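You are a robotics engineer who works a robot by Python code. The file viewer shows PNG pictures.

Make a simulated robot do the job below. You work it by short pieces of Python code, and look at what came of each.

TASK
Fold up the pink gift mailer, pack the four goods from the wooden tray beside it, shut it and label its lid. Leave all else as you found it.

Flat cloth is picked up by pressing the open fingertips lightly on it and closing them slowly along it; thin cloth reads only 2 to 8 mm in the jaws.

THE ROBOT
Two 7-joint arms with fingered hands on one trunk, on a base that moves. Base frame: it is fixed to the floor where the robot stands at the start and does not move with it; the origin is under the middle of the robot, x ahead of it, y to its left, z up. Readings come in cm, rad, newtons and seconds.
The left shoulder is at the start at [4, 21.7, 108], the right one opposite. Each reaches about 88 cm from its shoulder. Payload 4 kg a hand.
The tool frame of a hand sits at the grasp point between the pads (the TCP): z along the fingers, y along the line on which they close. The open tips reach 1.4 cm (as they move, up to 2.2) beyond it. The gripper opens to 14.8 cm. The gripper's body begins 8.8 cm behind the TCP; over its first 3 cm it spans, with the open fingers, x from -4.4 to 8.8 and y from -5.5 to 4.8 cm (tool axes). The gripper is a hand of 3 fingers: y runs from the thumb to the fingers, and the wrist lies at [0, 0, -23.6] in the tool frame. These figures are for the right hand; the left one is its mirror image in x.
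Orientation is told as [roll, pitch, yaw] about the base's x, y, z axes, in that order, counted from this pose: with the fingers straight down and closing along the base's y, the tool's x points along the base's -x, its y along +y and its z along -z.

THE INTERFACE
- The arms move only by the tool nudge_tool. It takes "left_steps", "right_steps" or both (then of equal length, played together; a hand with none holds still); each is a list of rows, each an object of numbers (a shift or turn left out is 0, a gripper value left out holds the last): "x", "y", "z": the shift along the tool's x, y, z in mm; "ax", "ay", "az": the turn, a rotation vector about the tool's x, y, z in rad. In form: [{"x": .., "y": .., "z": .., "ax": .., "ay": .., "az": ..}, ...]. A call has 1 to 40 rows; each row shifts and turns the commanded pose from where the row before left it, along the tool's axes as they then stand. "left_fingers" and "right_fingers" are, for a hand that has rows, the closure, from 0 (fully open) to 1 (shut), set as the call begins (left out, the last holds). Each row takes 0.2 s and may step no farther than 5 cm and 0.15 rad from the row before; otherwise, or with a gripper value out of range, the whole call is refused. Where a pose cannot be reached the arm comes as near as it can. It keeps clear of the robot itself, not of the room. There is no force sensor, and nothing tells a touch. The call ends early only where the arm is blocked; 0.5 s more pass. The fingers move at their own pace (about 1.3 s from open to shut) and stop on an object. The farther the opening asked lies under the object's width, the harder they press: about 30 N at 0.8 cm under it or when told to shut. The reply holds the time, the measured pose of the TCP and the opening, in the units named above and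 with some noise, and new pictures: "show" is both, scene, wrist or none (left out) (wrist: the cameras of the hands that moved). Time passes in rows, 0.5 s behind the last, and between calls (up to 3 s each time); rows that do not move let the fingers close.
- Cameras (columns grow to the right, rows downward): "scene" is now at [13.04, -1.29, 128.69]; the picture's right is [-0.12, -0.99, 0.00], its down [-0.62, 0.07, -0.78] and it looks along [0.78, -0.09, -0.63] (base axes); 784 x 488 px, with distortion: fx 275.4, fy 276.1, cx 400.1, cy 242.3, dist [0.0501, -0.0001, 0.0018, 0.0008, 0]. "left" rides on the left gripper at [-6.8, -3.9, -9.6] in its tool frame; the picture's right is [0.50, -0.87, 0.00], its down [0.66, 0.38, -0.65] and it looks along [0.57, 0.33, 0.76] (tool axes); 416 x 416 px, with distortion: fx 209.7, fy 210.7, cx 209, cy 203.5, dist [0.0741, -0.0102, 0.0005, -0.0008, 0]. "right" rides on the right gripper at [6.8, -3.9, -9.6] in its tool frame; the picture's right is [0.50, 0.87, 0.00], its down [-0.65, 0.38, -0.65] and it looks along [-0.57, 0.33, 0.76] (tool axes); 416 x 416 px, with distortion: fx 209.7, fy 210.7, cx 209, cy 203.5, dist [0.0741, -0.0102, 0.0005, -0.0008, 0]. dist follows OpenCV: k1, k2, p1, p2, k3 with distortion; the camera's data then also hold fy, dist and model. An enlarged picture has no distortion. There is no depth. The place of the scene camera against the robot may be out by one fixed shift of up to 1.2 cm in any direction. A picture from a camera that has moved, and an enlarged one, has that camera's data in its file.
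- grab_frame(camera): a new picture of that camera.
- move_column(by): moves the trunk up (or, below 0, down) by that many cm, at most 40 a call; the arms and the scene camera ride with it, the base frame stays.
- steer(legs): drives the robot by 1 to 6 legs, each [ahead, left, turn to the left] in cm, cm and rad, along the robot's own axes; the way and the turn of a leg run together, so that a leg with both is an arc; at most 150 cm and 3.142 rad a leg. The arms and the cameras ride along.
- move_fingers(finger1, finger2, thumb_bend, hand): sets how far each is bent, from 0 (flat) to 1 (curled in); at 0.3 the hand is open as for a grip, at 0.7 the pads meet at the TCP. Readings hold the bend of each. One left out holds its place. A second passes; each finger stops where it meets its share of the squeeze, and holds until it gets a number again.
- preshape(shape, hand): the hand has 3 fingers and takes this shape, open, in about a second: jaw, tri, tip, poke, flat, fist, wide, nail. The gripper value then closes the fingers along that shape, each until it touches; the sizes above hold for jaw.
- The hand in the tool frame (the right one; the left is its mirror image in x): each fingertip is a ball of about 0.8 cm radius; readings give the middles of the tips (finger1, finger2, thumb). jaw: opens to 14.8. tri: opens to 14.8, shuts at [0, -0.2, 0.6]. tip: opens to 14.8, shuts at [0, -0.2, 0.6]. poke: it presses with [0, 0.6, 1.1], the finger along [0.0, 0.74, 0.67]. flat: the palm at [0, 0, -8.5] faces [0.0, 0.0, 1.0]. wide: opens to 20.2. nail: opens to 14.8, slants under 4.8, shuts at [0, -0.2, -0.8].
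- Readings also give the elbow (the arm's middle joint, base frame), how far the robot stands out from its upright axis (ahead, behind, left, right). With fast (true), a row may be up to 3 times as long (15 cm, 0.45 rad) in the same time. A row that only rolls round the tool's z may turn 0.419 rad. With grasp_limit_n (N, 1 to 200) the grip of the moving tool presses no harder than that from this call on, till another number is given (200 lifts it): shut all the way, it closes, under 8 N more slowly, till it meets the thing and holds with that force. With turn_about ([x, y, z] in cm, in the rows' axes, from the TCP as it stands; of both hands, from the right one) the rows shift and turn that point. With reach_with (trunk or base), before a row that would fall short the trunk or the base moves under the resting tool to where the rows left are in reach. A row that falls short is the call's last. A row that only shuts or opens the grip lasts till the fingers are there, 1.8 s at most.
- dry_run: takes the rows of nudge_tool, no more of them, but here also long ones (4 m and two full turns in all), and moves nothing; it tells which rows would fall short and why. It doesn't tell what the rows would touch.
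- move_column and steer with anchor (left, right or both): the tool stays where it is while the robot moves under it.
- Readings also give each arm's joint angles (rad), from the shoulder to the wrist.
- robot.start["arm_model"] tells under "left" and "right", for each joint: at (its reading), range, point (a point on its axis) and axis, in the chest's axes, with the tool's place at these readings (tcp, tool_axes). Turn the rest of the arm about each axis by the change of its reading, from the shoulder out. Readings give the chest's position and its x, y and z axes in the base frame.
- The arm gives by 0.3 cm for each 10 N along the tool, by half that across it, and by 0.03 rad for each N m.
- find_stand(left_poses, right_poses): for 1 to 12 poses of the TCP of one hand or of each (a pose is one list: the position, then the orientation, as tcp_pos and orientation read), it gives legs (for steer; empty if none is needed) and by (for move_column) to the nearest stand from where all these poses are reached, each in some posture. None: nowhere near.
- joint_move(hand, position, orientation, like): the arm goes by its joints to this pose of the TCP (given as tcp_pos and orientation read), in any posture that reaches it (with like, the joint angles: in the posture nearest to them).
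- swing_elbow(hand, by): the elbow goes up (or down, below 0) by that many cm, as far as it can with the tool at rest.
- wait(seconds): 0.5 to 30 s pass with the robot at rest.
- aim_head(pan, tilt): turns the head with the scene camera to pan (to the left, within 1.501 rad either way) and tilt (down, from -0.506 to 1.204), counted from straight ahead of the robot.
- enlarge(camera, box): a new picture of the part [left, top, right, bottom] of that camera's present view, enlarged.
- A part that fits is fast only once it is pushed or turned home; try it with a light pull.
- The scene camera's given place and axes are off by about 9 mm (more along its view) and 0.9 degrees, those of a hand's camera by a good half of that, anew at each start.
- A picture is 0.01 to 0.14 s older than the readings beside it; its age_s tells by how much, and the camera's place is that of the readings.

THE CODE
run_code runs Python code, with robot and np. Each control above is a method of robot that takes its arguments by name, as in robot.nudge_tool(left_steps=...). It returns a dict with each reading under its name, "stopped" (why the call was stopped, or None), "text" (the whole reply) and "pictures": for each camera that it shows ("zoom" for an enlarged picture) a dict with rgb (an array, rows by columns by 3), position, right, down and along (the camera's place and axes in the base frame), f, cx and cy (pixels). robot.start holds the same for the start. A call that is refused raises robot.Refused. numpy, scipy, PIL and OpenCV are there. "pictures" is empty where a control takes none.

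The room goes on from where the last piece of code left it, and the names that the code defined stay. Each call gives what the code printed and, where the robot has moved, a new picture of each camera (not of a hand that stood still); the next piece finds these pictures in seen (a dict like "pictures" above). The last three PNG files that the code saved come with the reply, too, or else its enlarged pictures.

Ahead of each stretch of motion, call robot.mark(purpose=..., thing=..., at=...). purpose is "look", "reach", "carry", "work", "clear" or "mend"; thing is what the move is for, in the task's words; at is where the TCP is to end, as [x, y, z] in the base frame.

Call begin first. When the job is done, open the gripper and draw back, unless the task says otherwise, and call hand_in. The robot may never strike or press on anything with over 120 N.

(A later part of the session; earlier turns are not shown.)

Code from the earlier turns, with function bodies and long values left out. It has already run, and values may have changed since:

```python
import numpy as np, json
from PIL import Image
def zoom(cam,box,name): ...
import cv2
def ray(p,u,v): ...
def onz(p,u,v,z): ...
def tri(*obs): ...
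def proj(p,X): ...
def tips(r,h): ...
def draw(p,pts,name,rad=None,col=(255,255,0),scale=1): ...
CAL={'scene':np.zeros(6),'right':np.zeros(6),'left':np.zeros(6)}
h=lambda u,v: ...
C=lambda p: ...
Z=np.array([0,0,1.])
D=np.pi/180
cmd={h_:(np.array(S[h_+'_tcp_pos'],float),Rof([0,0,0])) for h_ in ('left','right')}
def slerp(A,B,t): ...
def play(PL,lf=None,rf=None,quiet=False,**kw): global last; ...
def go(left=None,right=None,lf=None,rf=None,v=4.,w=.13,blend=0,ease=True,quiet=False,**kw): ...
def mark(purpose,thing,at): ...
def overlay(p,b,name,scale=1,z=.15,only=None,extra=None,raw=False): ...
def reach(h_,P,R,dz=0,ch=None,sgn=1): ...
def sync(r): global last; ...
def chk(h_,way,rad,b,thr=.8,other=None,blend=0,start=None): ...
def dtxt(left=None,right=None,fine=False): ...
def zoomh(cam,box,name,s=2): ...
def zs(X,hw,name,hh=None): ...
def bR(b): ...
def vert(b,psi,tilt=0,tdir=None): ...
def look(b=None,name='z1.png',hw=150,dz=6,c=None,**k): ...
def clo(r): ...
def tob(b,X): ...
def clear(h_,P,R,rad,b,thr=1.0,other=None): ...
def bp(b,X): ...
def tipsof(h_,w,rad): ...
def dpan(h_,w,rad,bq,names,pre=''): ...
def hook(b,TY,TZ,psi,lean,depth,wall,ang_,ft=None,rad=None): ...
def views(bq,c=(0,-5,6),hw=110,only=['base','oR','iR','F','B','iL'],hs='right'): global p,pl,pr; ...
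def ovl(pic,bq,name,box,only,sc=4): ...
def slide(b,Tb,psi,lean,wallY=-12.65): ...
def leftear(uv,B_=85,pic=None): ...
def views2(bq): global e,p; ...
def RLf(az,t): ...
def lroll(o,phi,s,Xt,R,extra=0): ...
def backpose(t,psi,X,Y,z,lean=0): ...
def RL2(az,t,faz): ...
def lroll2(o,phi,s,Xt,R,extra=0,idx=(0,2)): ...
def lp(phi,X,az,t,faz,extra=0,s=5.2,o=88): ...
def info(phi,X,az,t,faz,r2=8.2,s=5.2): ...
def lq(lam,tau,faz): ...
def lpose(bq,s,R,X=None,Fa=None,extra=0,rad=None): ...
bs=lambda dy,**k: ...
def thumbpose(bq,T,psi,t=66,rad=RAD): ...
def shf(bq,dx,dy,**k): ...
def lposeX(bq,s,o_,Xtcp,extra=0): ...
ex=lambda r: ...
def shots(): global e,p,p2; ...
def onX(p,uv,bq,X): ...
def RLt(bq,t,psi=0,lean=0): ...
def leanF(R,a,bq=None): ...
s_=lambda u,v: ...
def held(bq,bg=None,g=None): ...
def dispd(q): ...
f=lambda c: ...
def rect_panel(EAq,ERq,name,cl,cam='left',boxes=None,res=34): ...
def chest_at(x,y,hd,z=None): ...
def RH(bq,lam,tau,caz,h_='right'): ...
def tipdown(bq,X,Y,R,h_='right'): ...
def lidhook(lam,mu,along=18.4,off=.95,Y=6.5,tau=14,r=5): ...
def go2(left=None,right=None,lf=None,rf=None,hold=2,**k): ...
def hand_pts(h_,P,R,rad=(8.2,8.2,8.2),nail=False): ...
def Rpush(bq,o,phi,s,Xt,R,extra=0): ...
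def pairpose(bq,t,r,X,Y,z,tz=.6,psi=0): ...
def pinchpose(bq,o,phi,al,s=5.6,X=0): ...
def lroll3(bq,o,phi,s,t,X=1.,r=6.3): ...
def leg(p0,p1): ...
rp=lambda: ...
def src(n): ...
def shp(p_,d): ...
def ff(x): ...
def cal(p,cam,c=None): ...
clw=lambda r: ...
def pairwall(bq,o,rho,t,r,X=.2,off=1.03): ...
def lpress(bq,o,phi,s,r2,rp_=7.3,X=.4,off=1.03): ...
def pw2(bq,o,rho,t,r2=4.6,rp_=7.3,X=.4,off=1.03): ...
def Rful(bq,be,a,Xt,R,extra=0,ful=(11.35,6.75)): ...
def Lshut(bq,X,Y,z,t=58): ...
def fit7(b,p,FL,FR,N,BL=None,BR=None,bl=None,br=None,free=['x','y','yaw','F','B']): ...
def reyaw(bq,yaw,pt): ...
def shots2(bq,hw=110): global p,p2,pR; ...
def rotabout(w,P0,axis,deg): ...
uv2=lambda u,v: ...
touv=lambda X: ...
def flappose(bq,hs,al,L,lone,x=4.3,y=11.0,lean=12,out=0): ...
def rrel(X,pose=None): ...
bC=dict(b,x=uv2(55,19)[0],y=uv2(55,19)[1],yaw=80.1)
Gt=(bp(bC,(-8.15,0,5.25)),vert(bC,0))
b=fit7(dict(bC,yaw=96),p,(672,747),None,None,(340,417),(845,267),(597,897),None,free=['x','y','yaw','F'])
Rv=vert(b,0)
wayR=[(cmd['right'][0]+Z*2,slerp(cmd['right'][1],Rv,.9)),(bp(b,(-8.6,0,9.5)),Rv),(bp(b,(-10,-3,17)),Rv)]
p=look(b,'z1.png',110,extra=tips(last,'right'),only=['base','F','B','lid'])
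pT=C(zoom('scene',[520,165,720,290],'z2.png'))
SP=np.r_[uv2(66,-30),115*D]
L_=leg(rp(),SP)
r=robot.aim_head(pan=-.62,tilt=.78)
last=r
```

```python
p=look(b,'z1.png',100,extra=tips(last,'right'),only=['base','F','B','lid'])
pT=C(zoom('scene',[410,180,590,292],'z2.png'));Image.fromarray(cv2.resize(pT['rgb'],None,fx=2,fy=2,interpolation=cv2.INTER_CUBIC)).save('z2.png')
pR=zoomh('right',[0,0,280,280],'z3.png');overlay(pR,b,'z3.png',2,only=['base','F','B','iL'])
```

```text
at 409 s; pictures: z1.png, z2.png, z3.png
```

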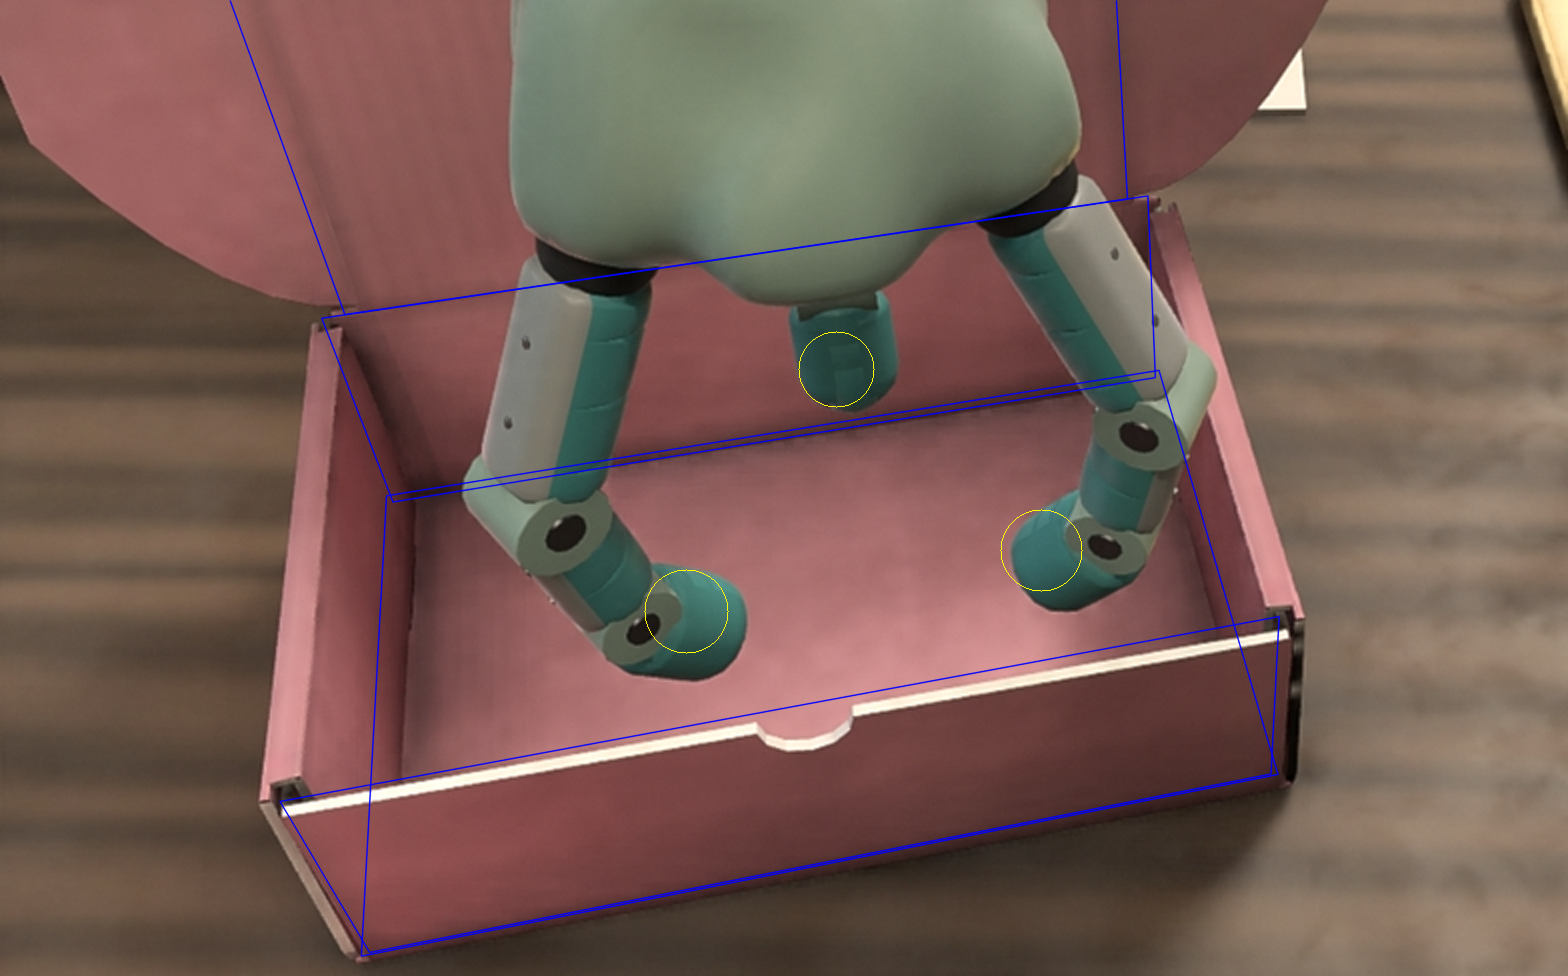

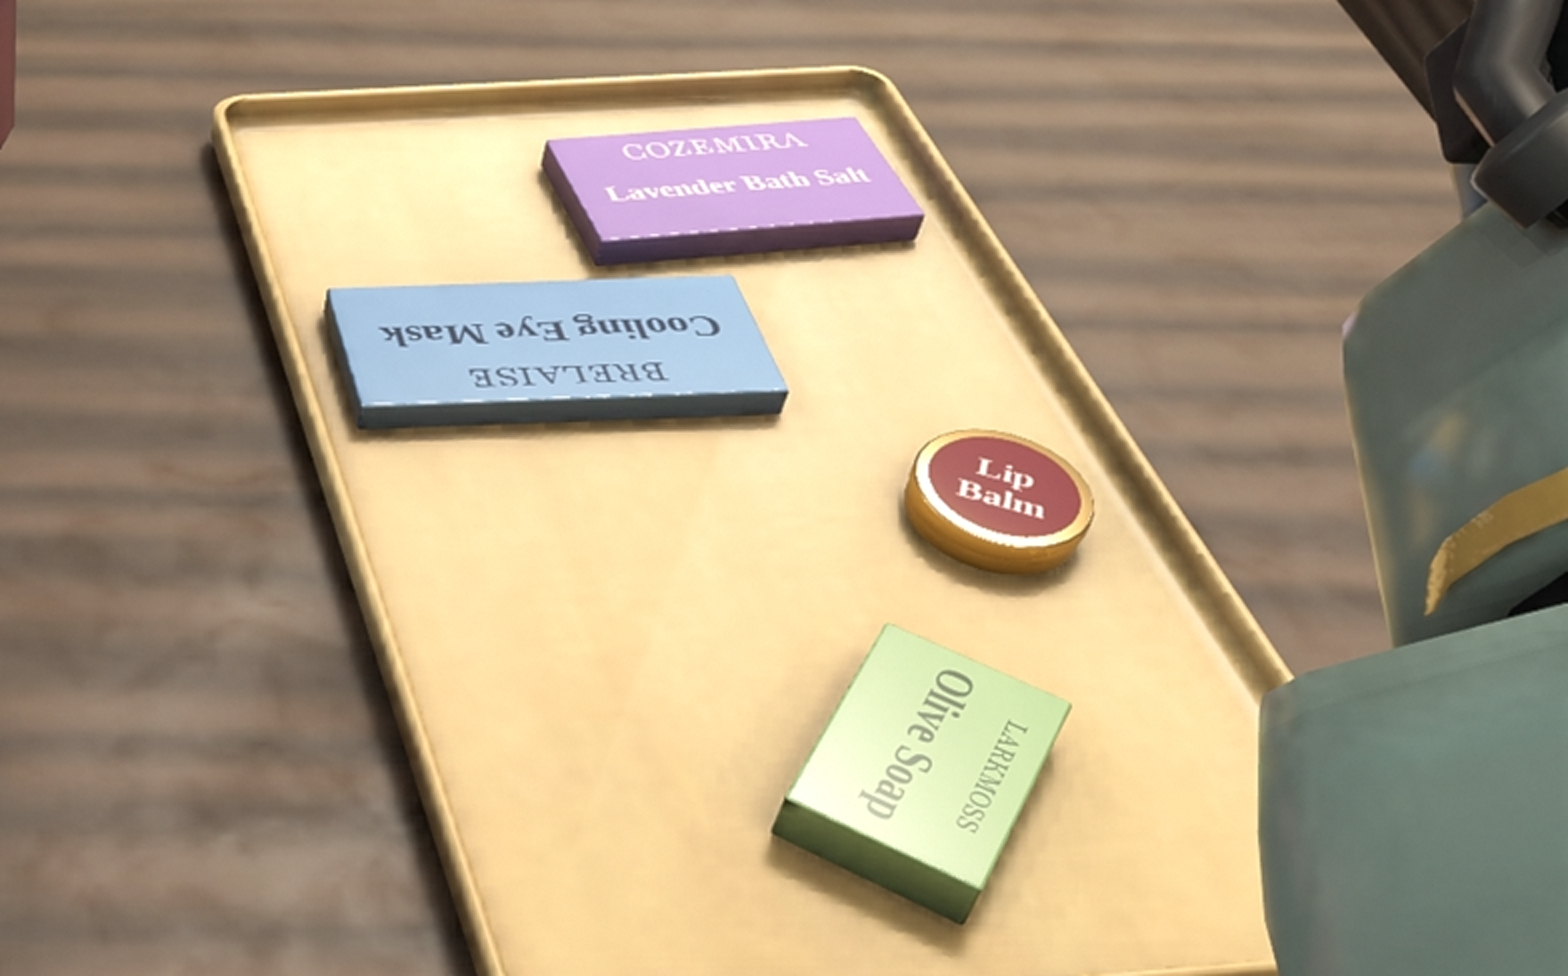

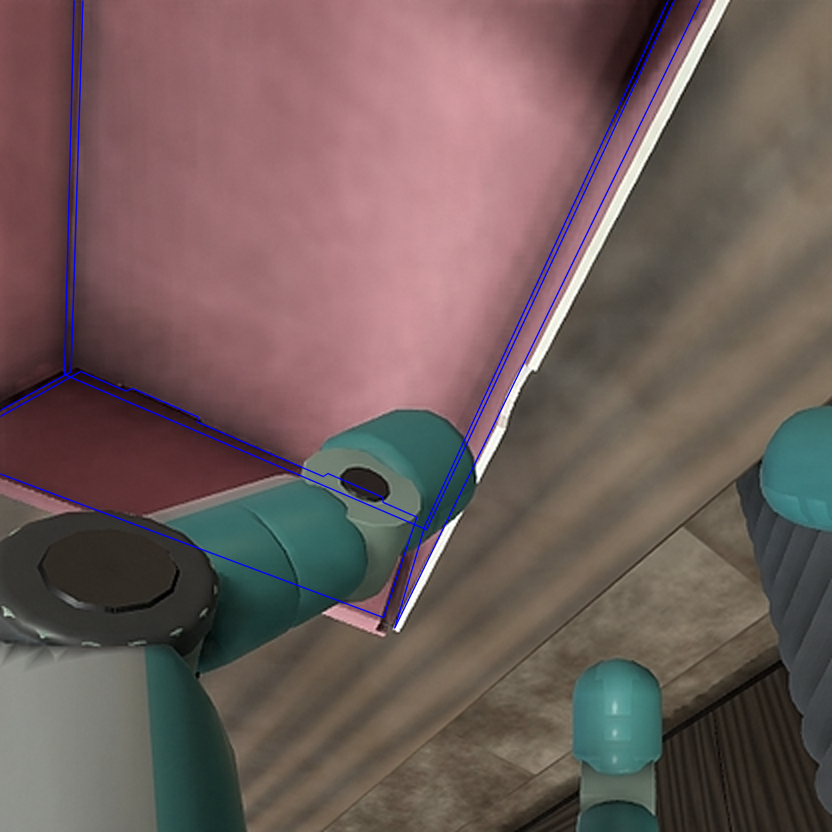

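```python
import time
from PIL import Image
pf=robot.grab_frame(camera='scene')['pictures']['scene']
Image.fromarray(np.array(pf['rgb']).astype('uint8')).resize((1568,976),Image.LANCZOS).save('full.png')
print(pT['position'],pT['f'])
for nm,pts,z in [('salt',[(547,142),(856,117),(923,212),(601,241)],88.4),('mask',[(327,289),(733,276),(788,391),(361,405)],87.8),('soap',[(888,625),(1071,705),(981,889),(785,797)],88.9),('tin',[(1002,487),(910,490),(1094,485),(990,430),(1012,547)],88.3)]:
    X=np.array([onz(pT,*h(*q),z) for q in pts]);print(nm,np.round(X[:,:2],2).tolist(),'c',X.mean(0).round(2),'sides',np.round(np.linalg.norm(X-np.roll(X,-1,0),axis=1),2),'ang',np.round([np.degrees(np.arctan2(*(X[(i+1)%len(X)]-X[i])[[1,0]])) for i in range(len(X))],1))
draw(pT,[[0,0,0]],'zT.png',scale=2)
```

```text
[ 98.61  -51.893 134.58 ] 1206.3
salt [[132.05, 7.84], [142.75, 7.31], [142.43, 2.1], [131.73, 2.56]] c [137.24   4.95  88.4 ] sides [10.72  5.22 10.71  5.29] ang [ -2.8 -93.6 177.5  86.5]
mask [[122.86, 2.55], [135.53, 0.85], [134.8, -4.52], [122.15, -2.78]] c [128.83  -0.97  87.8 ] sides [12.79  5.42 12.77  5.38] ang [ -7.6 -97.8 172.2  82.4]
soap [[132.38, -14.74], [135.65, -18.19], [130.48, -23.08], [127.14, -19.6]] c [131.41 -18.9   88.9 ] sides [4.75 7.11 4.81 7.14] ang [ -46.6 -136.6  133.8   42.9]
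tin [[138.53, -9.94], [135.91, -9.57], [141.14, -10.35], [139.4, -7.68], [137.58, -12.18]] c [138.51  -9.94  88.3 ] sides [2.64 5.28 3.18 4.85 2.44] ang [ 172.    -8.5  123.1 -112.    67.1]
at 409 s; pictures: full.png, zT.png
```

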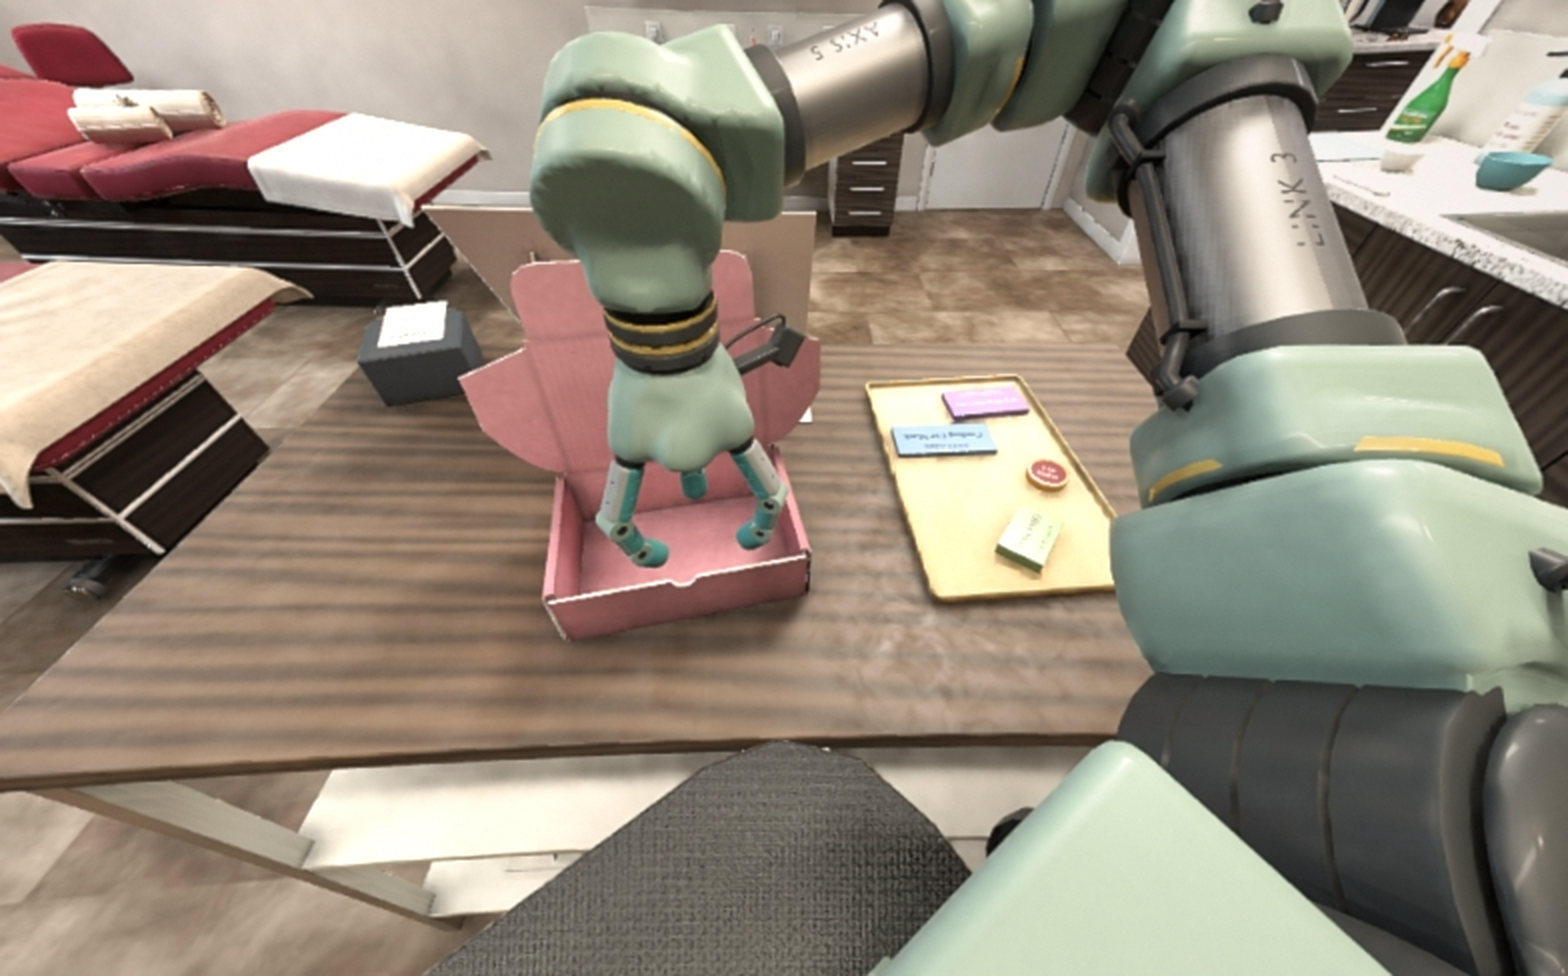

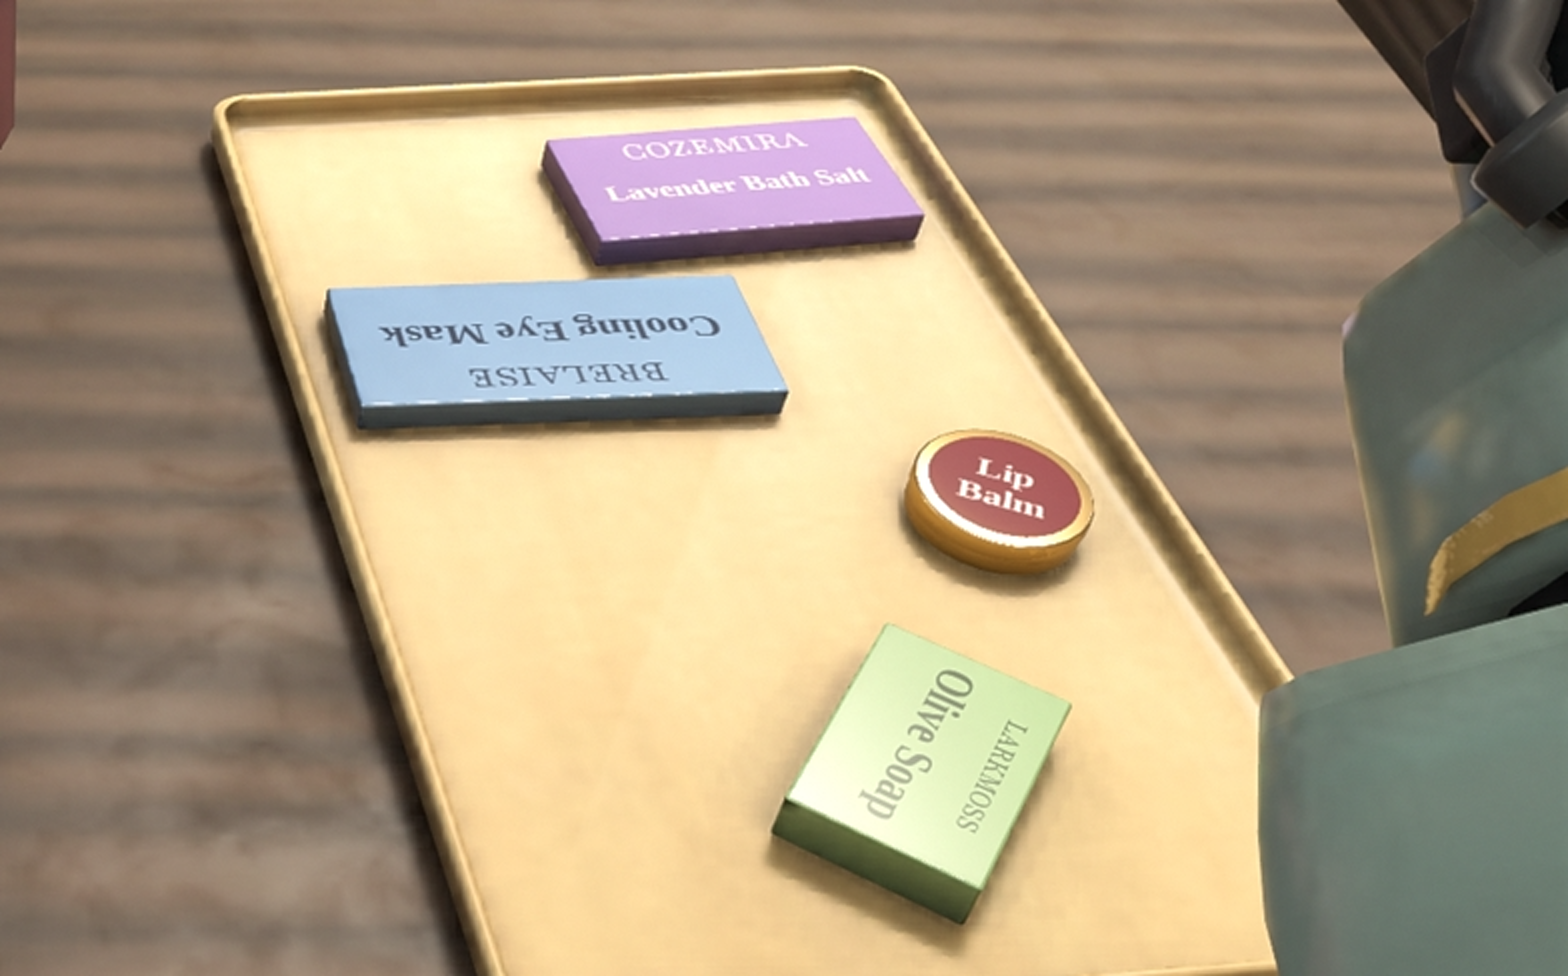

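```python
b=fit7(b,p,(283,811),(1288,634),(805,719),(328,314),(1153,202),(360,960),(1288,782))
def thick(p,top,bot,zf):
    B_=onz(p,*h(*bot),zf);o,d=ray(p,*h(*top));t=((B_-o)[:2]@d[:2])/(d[:2]@d[:2]);return (o+t*d)[2]-zf
for nm,prs in [('salt',[((601,241),(596,265)),((923,212),(918,239))]),('mask',[((361,405),(358,428)),((788,391),(783,413))]),('soap',[((785,797),(772,832)),((981,889),(963,922))]),('tin',[((1022,546),(1015,573))])]:
    print(nm,[round(thick(pT,a,c,86.5),2) for a,c in prs])
for nm,q,z in [('rim TL',(222,103),87.6),('rim TR',(870,72),87.6),('rim R',(1280,680),87.6),('rim L',(488,970),87.6),('far floor L',(300,127),86.5),('far floor R',(760,108),86.5),('right floor',(1100,470),86.5),('rim far mid',(560,84),87.6)]:
    print(nm,onz(pT,*h(*q),z).round(2))
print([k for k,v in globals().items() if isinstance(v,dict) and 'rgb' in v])
print(cal)
```

```text
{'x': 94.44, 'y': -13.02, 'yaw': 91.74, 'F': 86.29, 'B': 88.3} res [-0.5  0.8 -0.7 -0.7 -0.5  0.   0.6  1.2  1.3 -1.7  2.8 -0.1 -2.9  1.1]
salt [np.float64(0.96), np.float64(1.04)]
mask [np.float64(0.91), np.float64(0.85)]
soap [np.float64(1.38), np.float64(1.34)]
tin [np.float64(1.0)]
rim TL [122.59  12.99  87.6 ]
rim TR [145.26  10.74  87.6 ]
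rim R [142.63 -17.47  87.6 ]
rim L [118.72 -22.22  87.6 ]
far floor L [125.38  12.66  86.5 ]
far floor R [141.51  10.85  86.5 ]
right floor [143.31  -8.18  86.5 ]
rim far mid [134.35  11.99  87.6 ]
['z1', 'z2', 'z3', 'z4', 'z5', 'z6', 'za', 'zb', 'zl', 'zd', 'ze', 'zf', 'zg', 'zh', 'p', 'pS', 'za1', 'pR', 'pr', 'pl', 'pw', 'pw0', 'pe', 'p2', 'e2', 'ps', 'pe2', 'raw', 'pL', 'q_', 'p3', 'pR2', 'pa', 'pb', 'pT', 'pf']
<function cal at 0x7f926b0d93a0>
at 409 s; pictures: none, as the robot has not moved
```

```python
BOX=b
GD={'salt':dict(px=[(547,142),(856,117),(923,212),(601,241)],t=1.0),'mask':dict(px=[(327,289),(733,276),(788,391),(361,405)],t=.9),'soap':dict(px=[(888,625),(1071,705),(981,889),(785,797)],t=1.35),'tin':dict(px=[(1002,487)],t=1.0)}
ZF=86.55
for nm,o in GD.items():
    X=np.array([onz(pT,*h(*q),ZF+o['t']) for q in o['px']]);o['X']=X;o['c']=X.mean(0)
    print(nm,np.round(X[:,:2],2).tolist(),'c',X.mean(0).round(2),'sides',np.round(np.linalg.norm(X-np.roll(X,-1,0),axis=1),2))
for nm,X,Y,z,psi,r in [('tin',0,-6.3,88.3,-30,3.9),('tin',-1,-6.5,88.3,-30,3.9),('mask',-.7,3,88.3,0,5.1),('mask',-1.2,3,88.3,0,5.1),('soap',-.7,3,90.2,0,4.8)]:
    P=bp(b,(X,Y,0));P[2]=z;R=vert(b,psi)
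    print(nm,clear('right',P,R,(r,)*3,b,2.5),reach('right',P,R))
for nm,psi in [('tin',-30),('mask',-9.5),('salt',-5),('soap',41.5),('soap',-18.5)]:
    P=GD[nm]['c']+[0,0,.8];print(nm,psi,reach('right',P,vert(b,psi)))
Ph=GD['tin']['c']+[0,0,5.5];way=[(np.array([125,-15.,100]),vert(b,-22)),(Ph,vert(b,-30))]
print(dtxt(right=way+[(GD['tin']['c']+[0,0,.8],vert(b,-30))],fine=True),chk('right',way,(4.3,)*3,b,2.5,blend=5))
```

```text
salt [[132.66, 8.94], [143.57, 8.4], [143.24, 3.09], [132.34, 3.56]] c [137.95   6.    87.55] sides [10.92  5.32 10.91  5.38]
mask [[123.04, 2.96], [135.8, 1.24], [135.07, -4.16], [122.32, -2.41]] c [129.06  -0.59  87.45] sides [12.88  5.46 12.86  5.42]
soap [[133.12, -13.93], [136.46, -17.45], [131.17, -22.45], [127.77, -18.9]] c [132.13 -18.18  87.9 ] sides [4.85 7.27 4.92 7.3 ]
tin [[139.18, -9.26]] c [139.18  -9.26  87.55] sides [0.]
tin {'base': ('f0t', 0.45), 'F': ('f0p', 1.62), 'B': ('f2p', 1.39), 'eFR': ('f0p', 0.89), 'eBR': ('f2p', 0.89), 'oR': ('f2p', 1.04), 'sR': ('f2p', 0.4), 'iR': ('f2p', 0.29), 'lid': ('f2p', 1.46), 'dR': ('f2p', 1.9), 'table': ('f0t', 0.8)} d=41 sw [70, 130] best 90 mg 0.55 q [1.47, 0.86, -1.56, 1.96, -2.25, 1.86, 1.43]
tin {'base': ('f0t', 0.45), 'F': ('f0p', 0.62), 'B': ('f2p', 2.39), 'eFR': ('f0p', 0.69), 'eBR': ('f2p', 0.69), 'oR': ('f2p', 0.84), 'sR': ('f2p', 0.22), 'iR': ('f2p', 0.09), 'lid': ('f2p', 2.45), 'table': ('f0t', 0.8)} d=40 sw [70, 130] best 90 mg 0.51 q [1.47, 0.87, -1.56, 2.0, -2.25, 1.86, 1.46]
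mask {'base': ('f0t', 0.45), 'B': ('f2p', 0.85), 'eFL': ('f1p', 1.56), 'oL': ('f1p', 1.7), 'sL': ('f1p', 0.97), 'iL': ('f1p', 0.95), 'lid': ('f2p', 0.87), 'table': ('f0t', 0.8)} d=45 sw [70, 140] best 100 mg 0.69 q [1.64, 0.59, -1.79, 1.82, -2.06, 1.65, 1.12]
mask {'base': ('f0t', 0.45), 'B': ('f2p', 1.35), 'eFL': ('f1p', 1.56), 'oL': ('f1p', 1.7), 'sL': ('f1p', 0.97), 'iL': ('f1p', 0.95), 'lid': ('f2p', 1.37), 'table': ('f0t', 0.8)} d=44 sw [70, 140] best 100 mg 0.68 q [1.64, 0.59, -1.79, 1.84, -2.06, 1.64, 1.14]
soap {'base': ('f0t', 2.35), 'B': ('f2p', 1.49), 'eFL': ('f1m', 2.25), 'oL': ('f1p', 2.21), 'sL': ('f1m', 1.54), 'iL': ('f1m', 1.54), 'lid': ('f2p', 1.04)} d=45 sw [70, 140] best 100 mg 0.69 q [1.67, 0.6, -1.79, 1.82, -2.03, 1.67, 1.11]
tin -30 d=48 sw [-60, 180] best 110 mg 0.84 q [0.13, 1.73, -0.46, 1.66, -1.86, 1.47, 0.51]
mask -9.5 d=53 sw [-60, 170] best 100 mg 0.68 q [1.7, 1.28, -1.89, 1.44, -2.01, 1.66, 0.21]
salt -5 d=62 sw [-60, 130] best 100 mg 0.77 q [1.57, 1.14, -1.76, 0.81, -1.97, 1.73, -0.39]
soap 41.5 d=37 sw [-60, 180] best 80 mg 0.38 q [-0.75, 1.31, 0.8, 2.13, -2.44, 2.11, -0.68]
soap -18.5 d=37 sw [-60, 180] best 80 mg 0.38 q [-0.75, 1.31, 0.8, 2.13, -2.44, 2.11, 0.37]
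every row is in reach {}
at 409 s; pictures: scene
```

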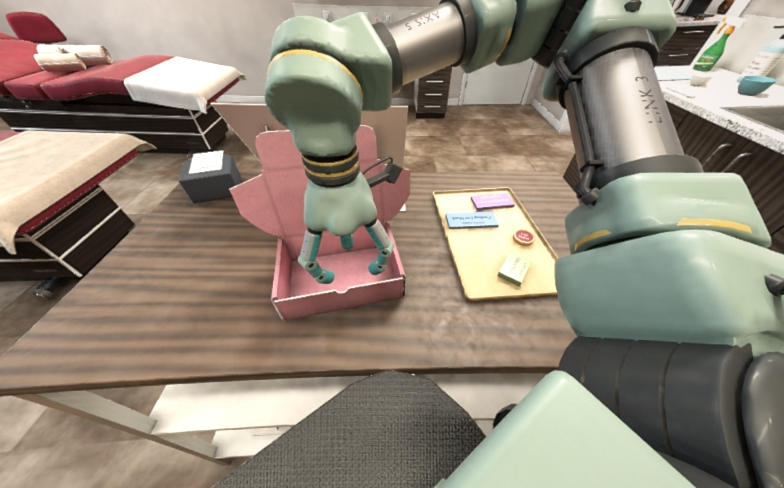

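```python
mark('reach','lip balm tin',GD['tin']['c']+[0,0,.8])
r=go(right=way,rf=clo(4.2),v=4.5,blend=6)
pw=C(robot.grab_frame(camera='right')['pictures']['right'])
def drawg(p,name,scale=2,names=None,extra=None):
    im=cv2.resize(p['rgb'].copy(),None,fx=scale,fy=scale,interpolation=cv2.INTER_CUBIC)
    for nm in names or GD:
        o=GD[nm]
        P=o['c']+2.5*np.array([[np.cos(a),np.sin(a),0] for a in np.linspace(0,2*np.pi,30)]) if nm=='tin' else np.concatenate([np.linspace(o['X'][i],o['X'][(i+1)%4],8) for i in range(4)])
        if (((P-p['position'])@p['along'])<1).any(): continue
        uv=(proj(p,P)+.5)*scale-.5
        if np.abs(uv).max()<1e4: cv2.polylines(im,[np.round(uv*8).astype(np.int32)],True,(0,0,255),1,cv2.LINE_AA,3)
    for X in (extra if extra is not None else []):
        u,v=(proj(p,X)[0]+.5)*scale-.5;cv2.circle(im,(int(u),int(v)),max(2,int(.8*p['f']*scale/((X-p['position'])@p['along']))),(255,0,0),1)
    Image.fromarray(im).save(name)
drawg(pw,'w.png',3,extra=tips(last,'right'))
ps=zs([134,-8,89],90,'s.png');drawg(ps,'s.png',2,extra=tips(last,'right'))
```

```text
right tcp [139.05  -9.2   92.78] err [-0.127  0.059 -0.27 ] rot [-0.002  0.     0.001] gap 6.73 bend [0.52, 0.52, 0.52]
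   tips [[141.17, -12.77, 92.24], [134.93, -9.46, 92.13], [141.04, -5.59, 92.21]] q [2.22, 1.658, -2.131, 1.682, -2.299, 2.046, 0.272]
at 413 s; pictures: scene, right, w.png, s.png
```

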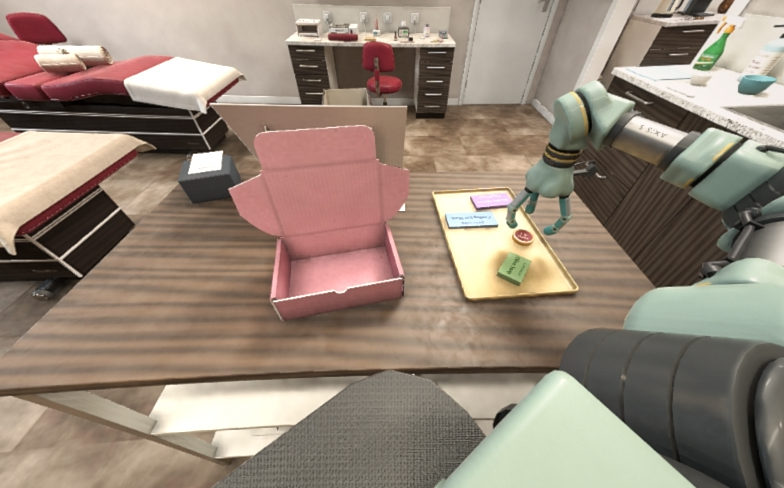

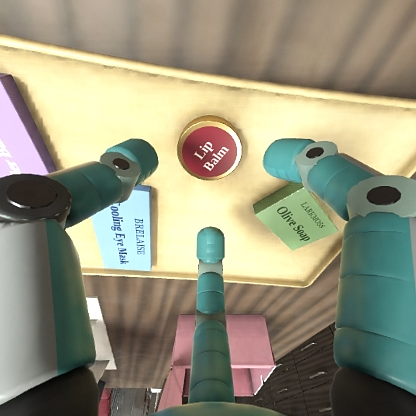

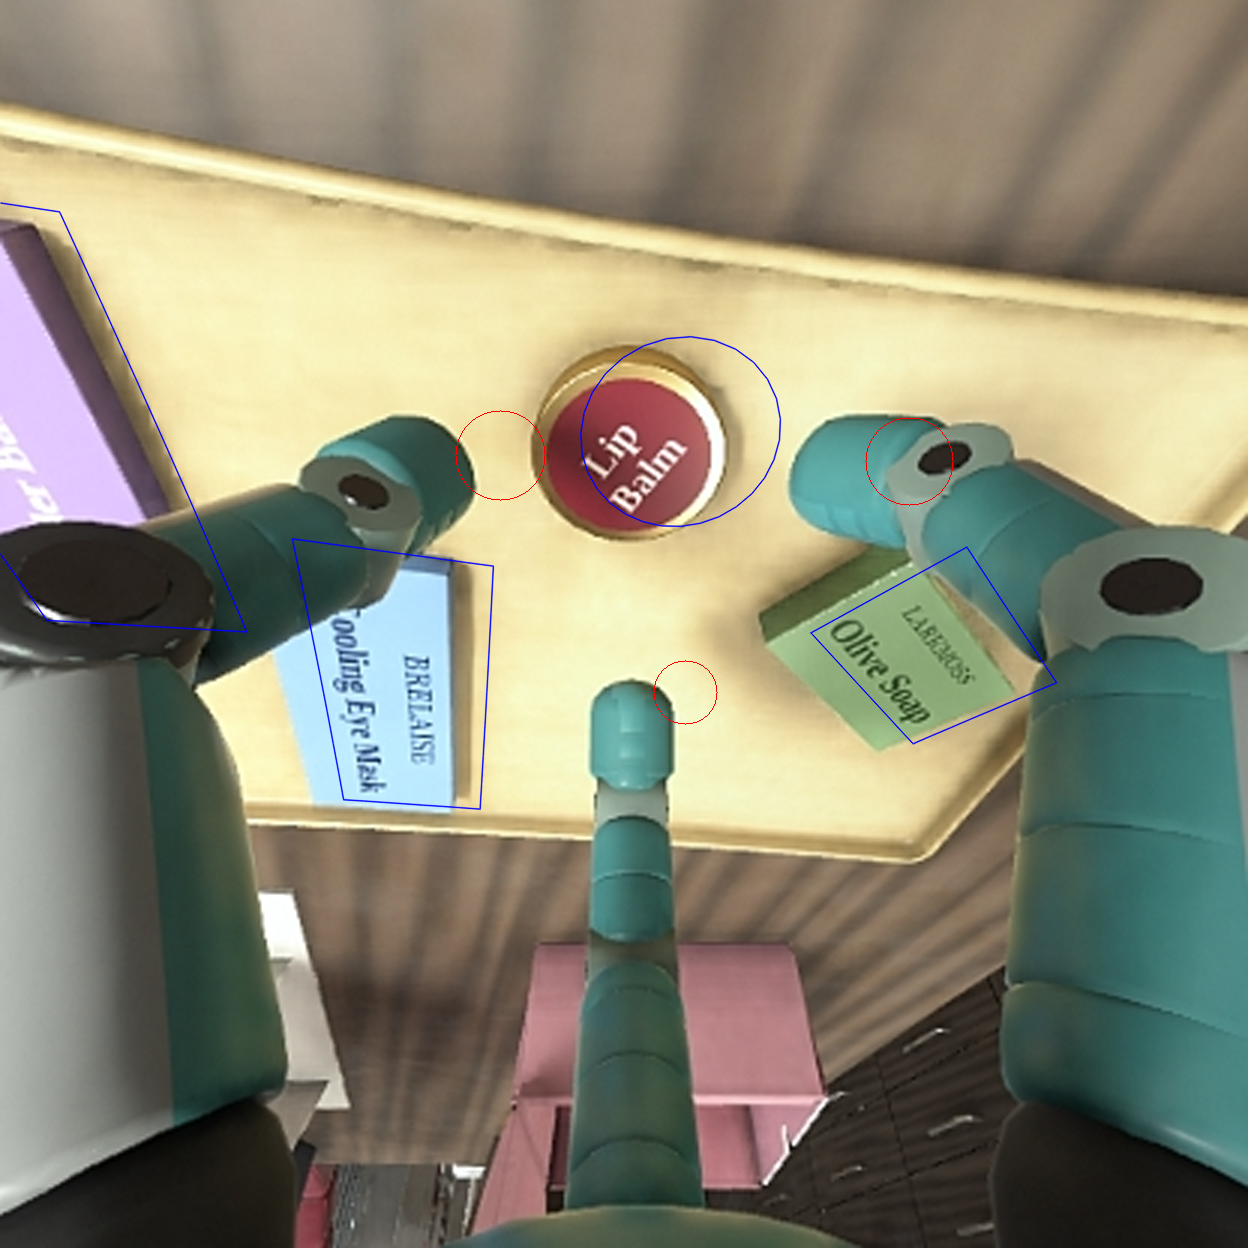

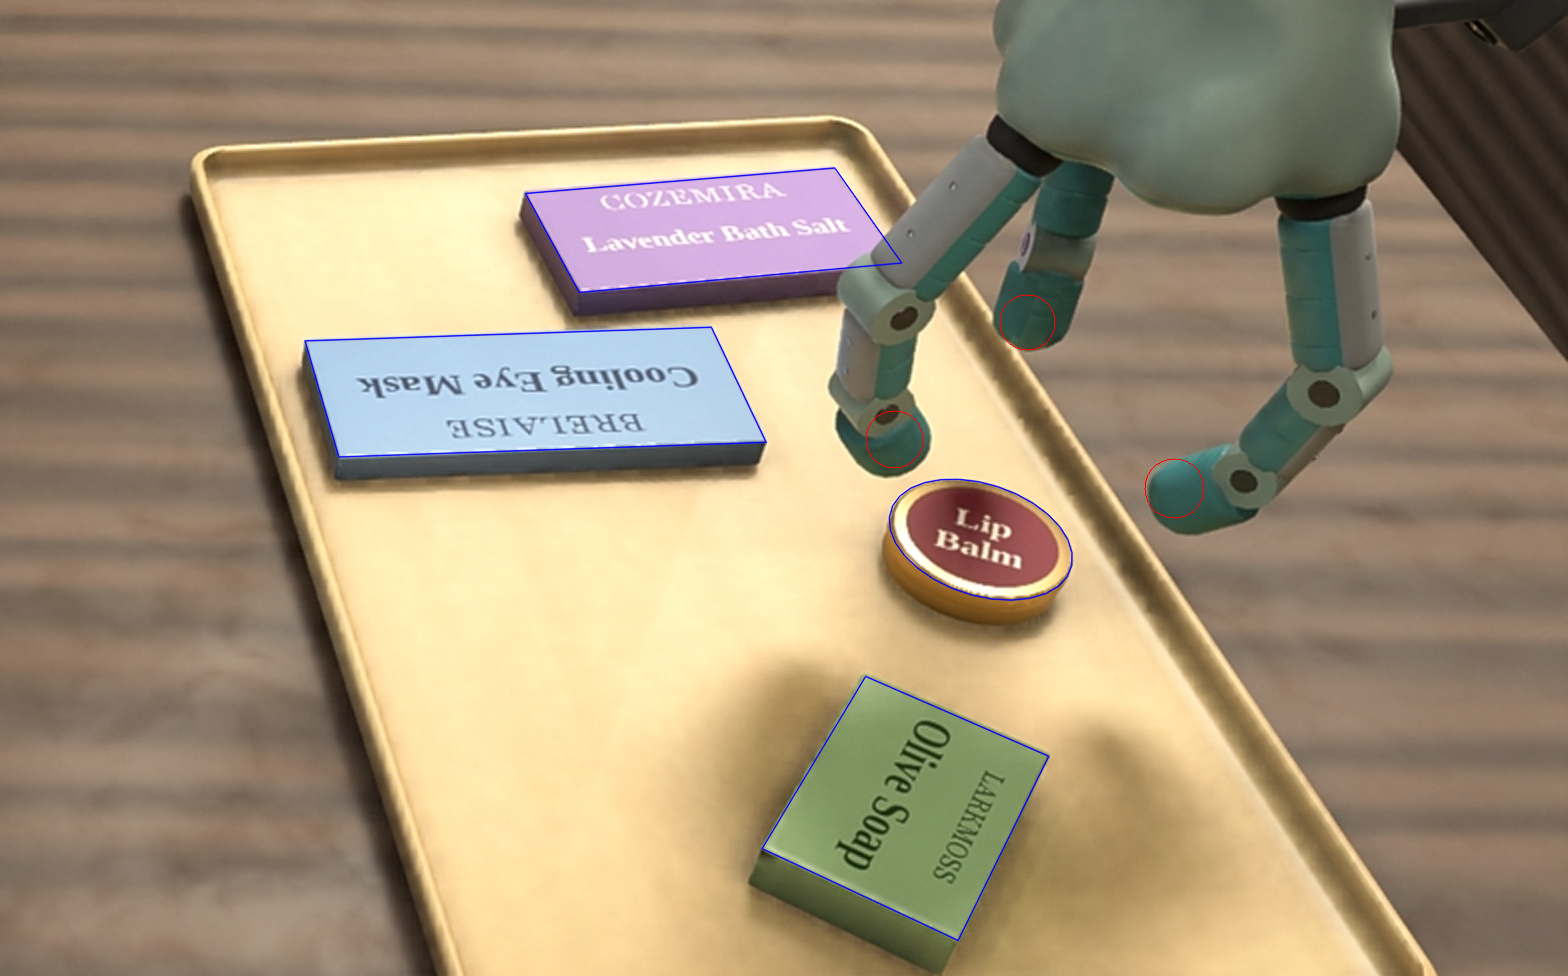

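```python
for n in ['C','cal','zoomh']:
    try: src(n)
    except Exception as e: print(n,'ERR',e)
print(CAL)
pw=robot.grab_frame(camera='right')['pictures']['right']
drawg(pw,'w.png',3,extra=tips(last,'right'))
print(last['right_elbow'],last['chest position'],pw['position'])
```

```text
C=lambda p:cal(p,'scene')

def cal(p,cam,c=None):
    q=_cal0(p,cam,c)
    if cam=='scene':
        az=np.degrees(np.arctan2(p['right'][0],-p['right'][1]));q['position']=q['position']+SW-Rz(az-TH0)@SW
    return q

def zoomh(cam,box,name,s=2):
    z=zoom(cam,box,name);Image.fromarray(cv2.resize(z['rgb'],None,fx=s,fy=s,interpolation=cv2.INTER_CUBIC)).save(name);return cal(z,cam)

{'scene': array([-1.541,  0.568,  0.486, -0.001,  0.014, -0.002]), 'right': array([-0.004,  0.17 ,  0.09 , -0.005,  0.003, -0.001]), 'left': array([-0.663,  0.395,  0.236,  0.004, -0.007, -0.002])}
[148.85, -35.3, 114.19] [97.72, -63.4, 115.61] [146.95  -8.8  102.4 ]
at 413 s; pictures: w.png
```

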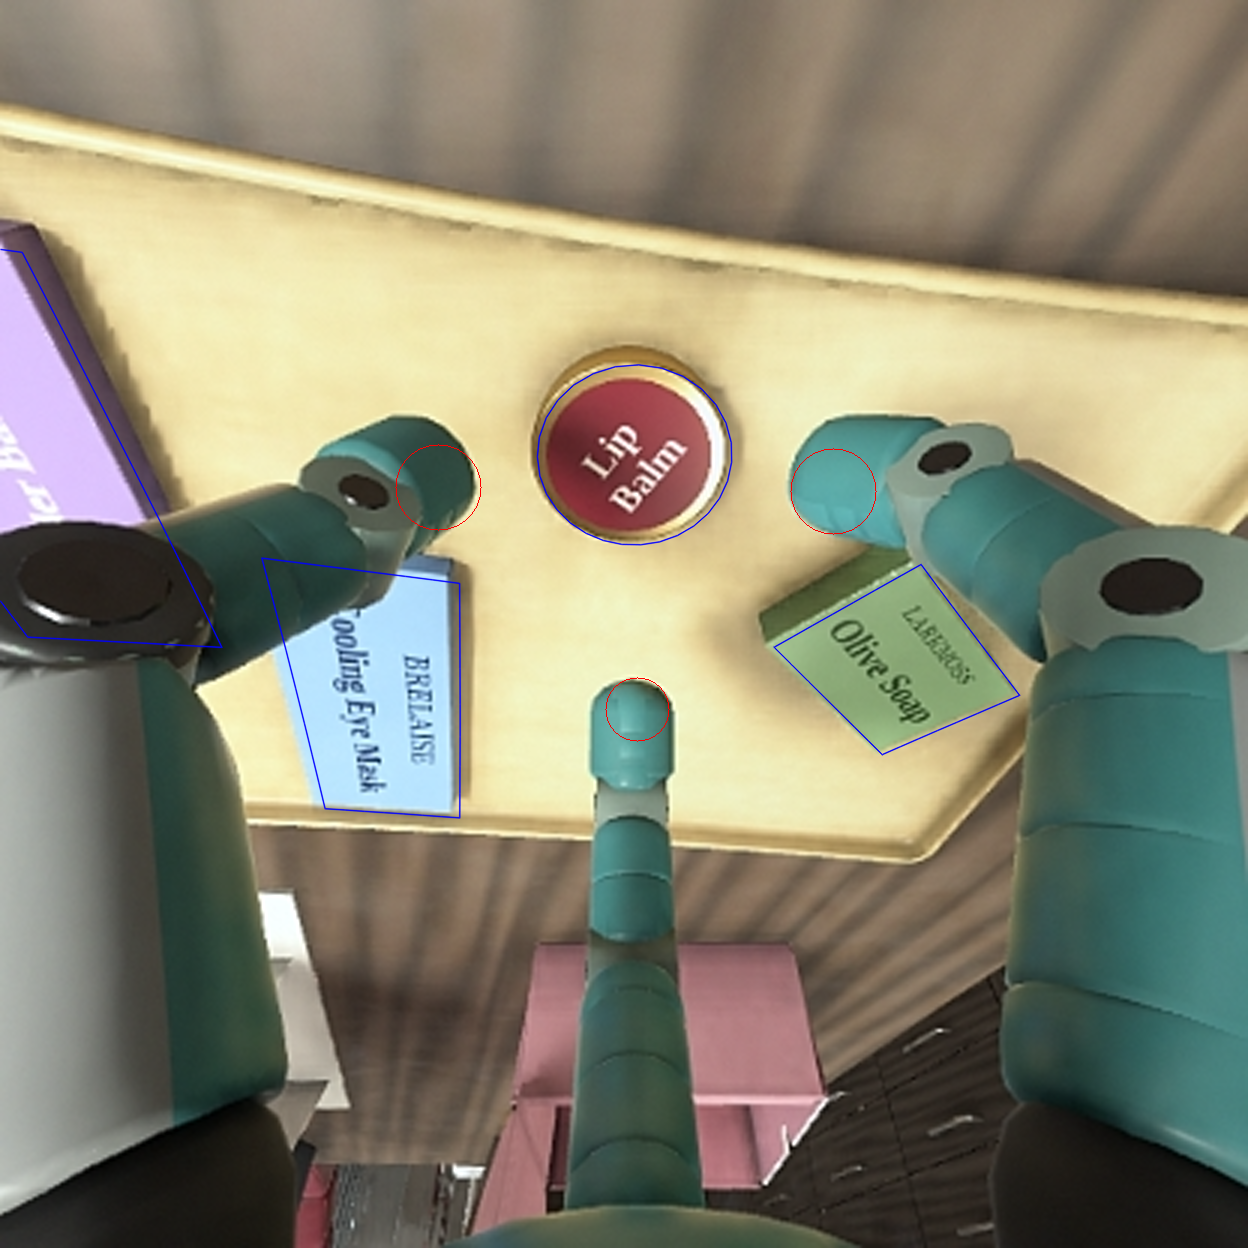

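```python
pwc=cal(pw,'right')
h3=lambda u,v:((u+.5)/3-.5,(v+.5)/3-.5)
for nm,a,c in [('tin',(630,453),(980,539)),('soap1',(768,642),(866,676)),('soap2',(878,750),(763,850)),('soap3',(1015,693),(958,940)),('mask1',(451,573),(766,442)),('mask1b',(454,558),(760,464)),('mask2',(451,812),(339,457))]:
    X,e=tri((pwc,*h3(*a)),(ps,*h(*c)));print(nm,X.round(2),np.round(e,2))
drawg(pwc,'w.png',3,extra=tips(last,'right'))
```

```text
tin [139.18  -9.22  87.5 ] [0.05 0.05]
soap1 [133.08 -13.87  87.94] [0.1 0.1]
soap2 [127.71 -18.9   87.94] [0.09 0.09]
soap3 [131.05 -22.44  88.  ] [0.09 0.09]
mask1 [135.1   -4.05  87.42] [0.07 0.07]
mask1b [135.1   -4.04  86.6 ] [0.13 0.13]
mask2 [122.35  -2.27  87.45] [0.12 0.12]
at 413 s; pictures: w.png
```

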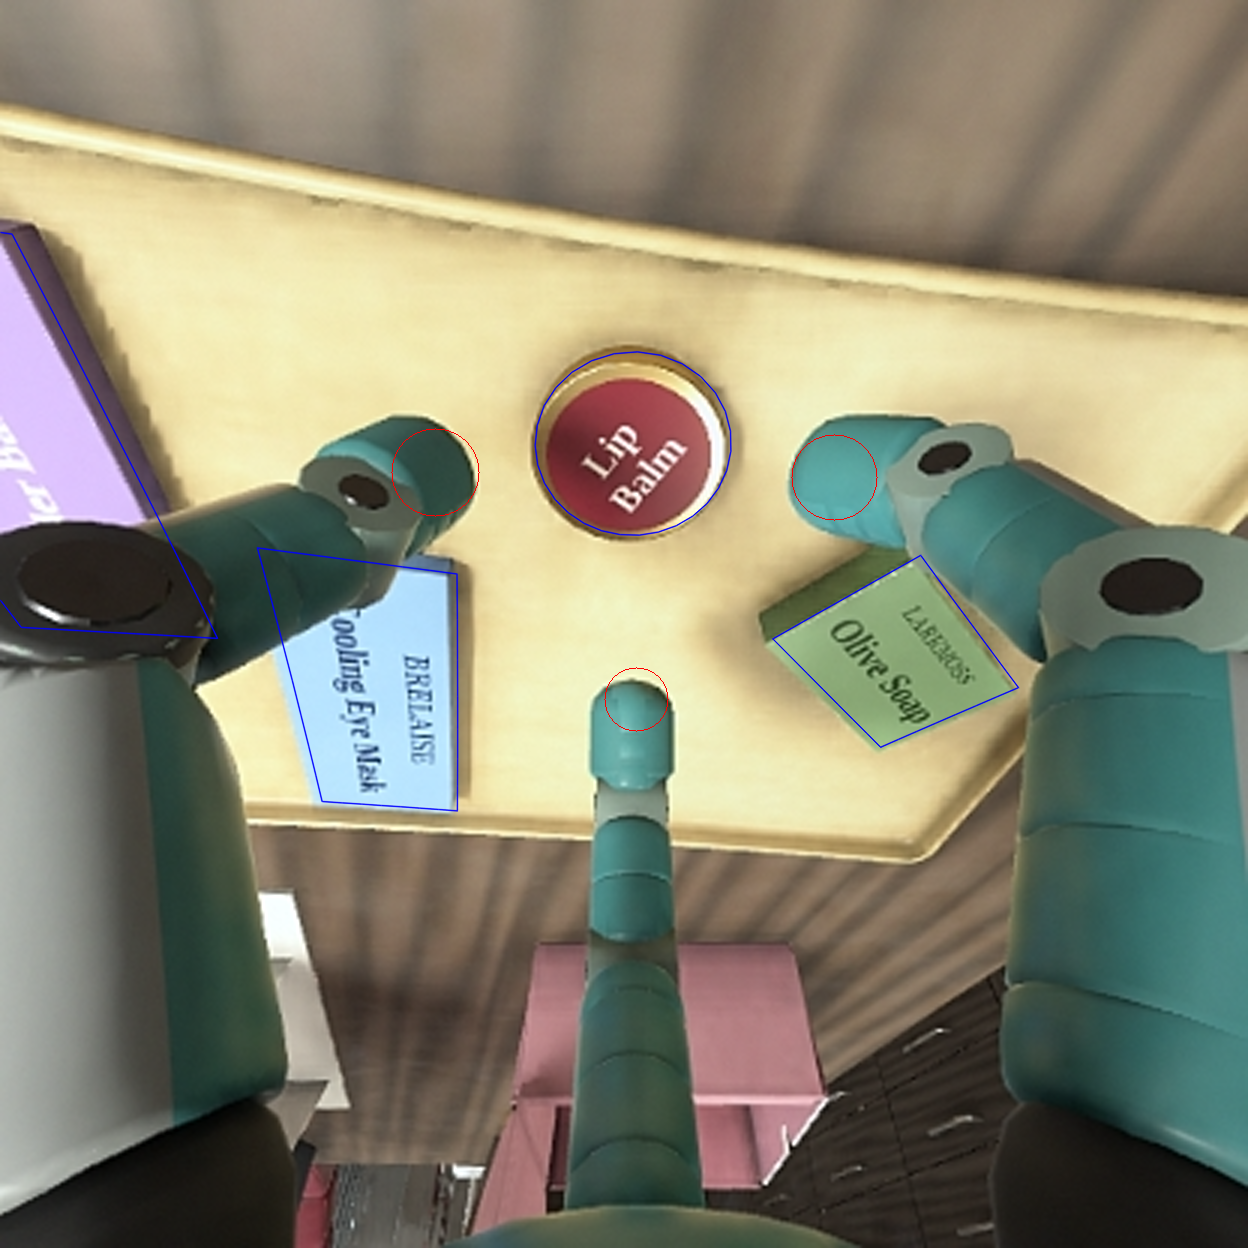

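```python
Pt=np.array([139.2+.1,-9.25-.05,88.25])
r=go(right=[(Pt,vert(b,-30))],rf=clo(3.8),v=2)
pw=cal(robot.grab_frame(camera='right')['pictures']['right'],'right');drawg(pw,'w.png',2,extra=tips(last,'right'))
ps=zs([139,-9,88],40,'s.png');drawg(ps,'s.png',2,extra=tips(last,'right'))
```

```text
right tcp [139.26  -9.34  88.1 ] err [-0.04 -0.04 -0.15] rot [-0.004  0.002  0.001] gap 6.03 bend [0.54, 0.54, 0.53]
   tips [[141.22, -12.55, 87.52], [135.48, -9.47, 87.5], [141.02, -5.98, 87.45]] q [2.155, 1.658, -2.225, 1.674, -2.199, 1.82, 0.382]
at 414 s; pictures: scene, right, w.png, s.png
```

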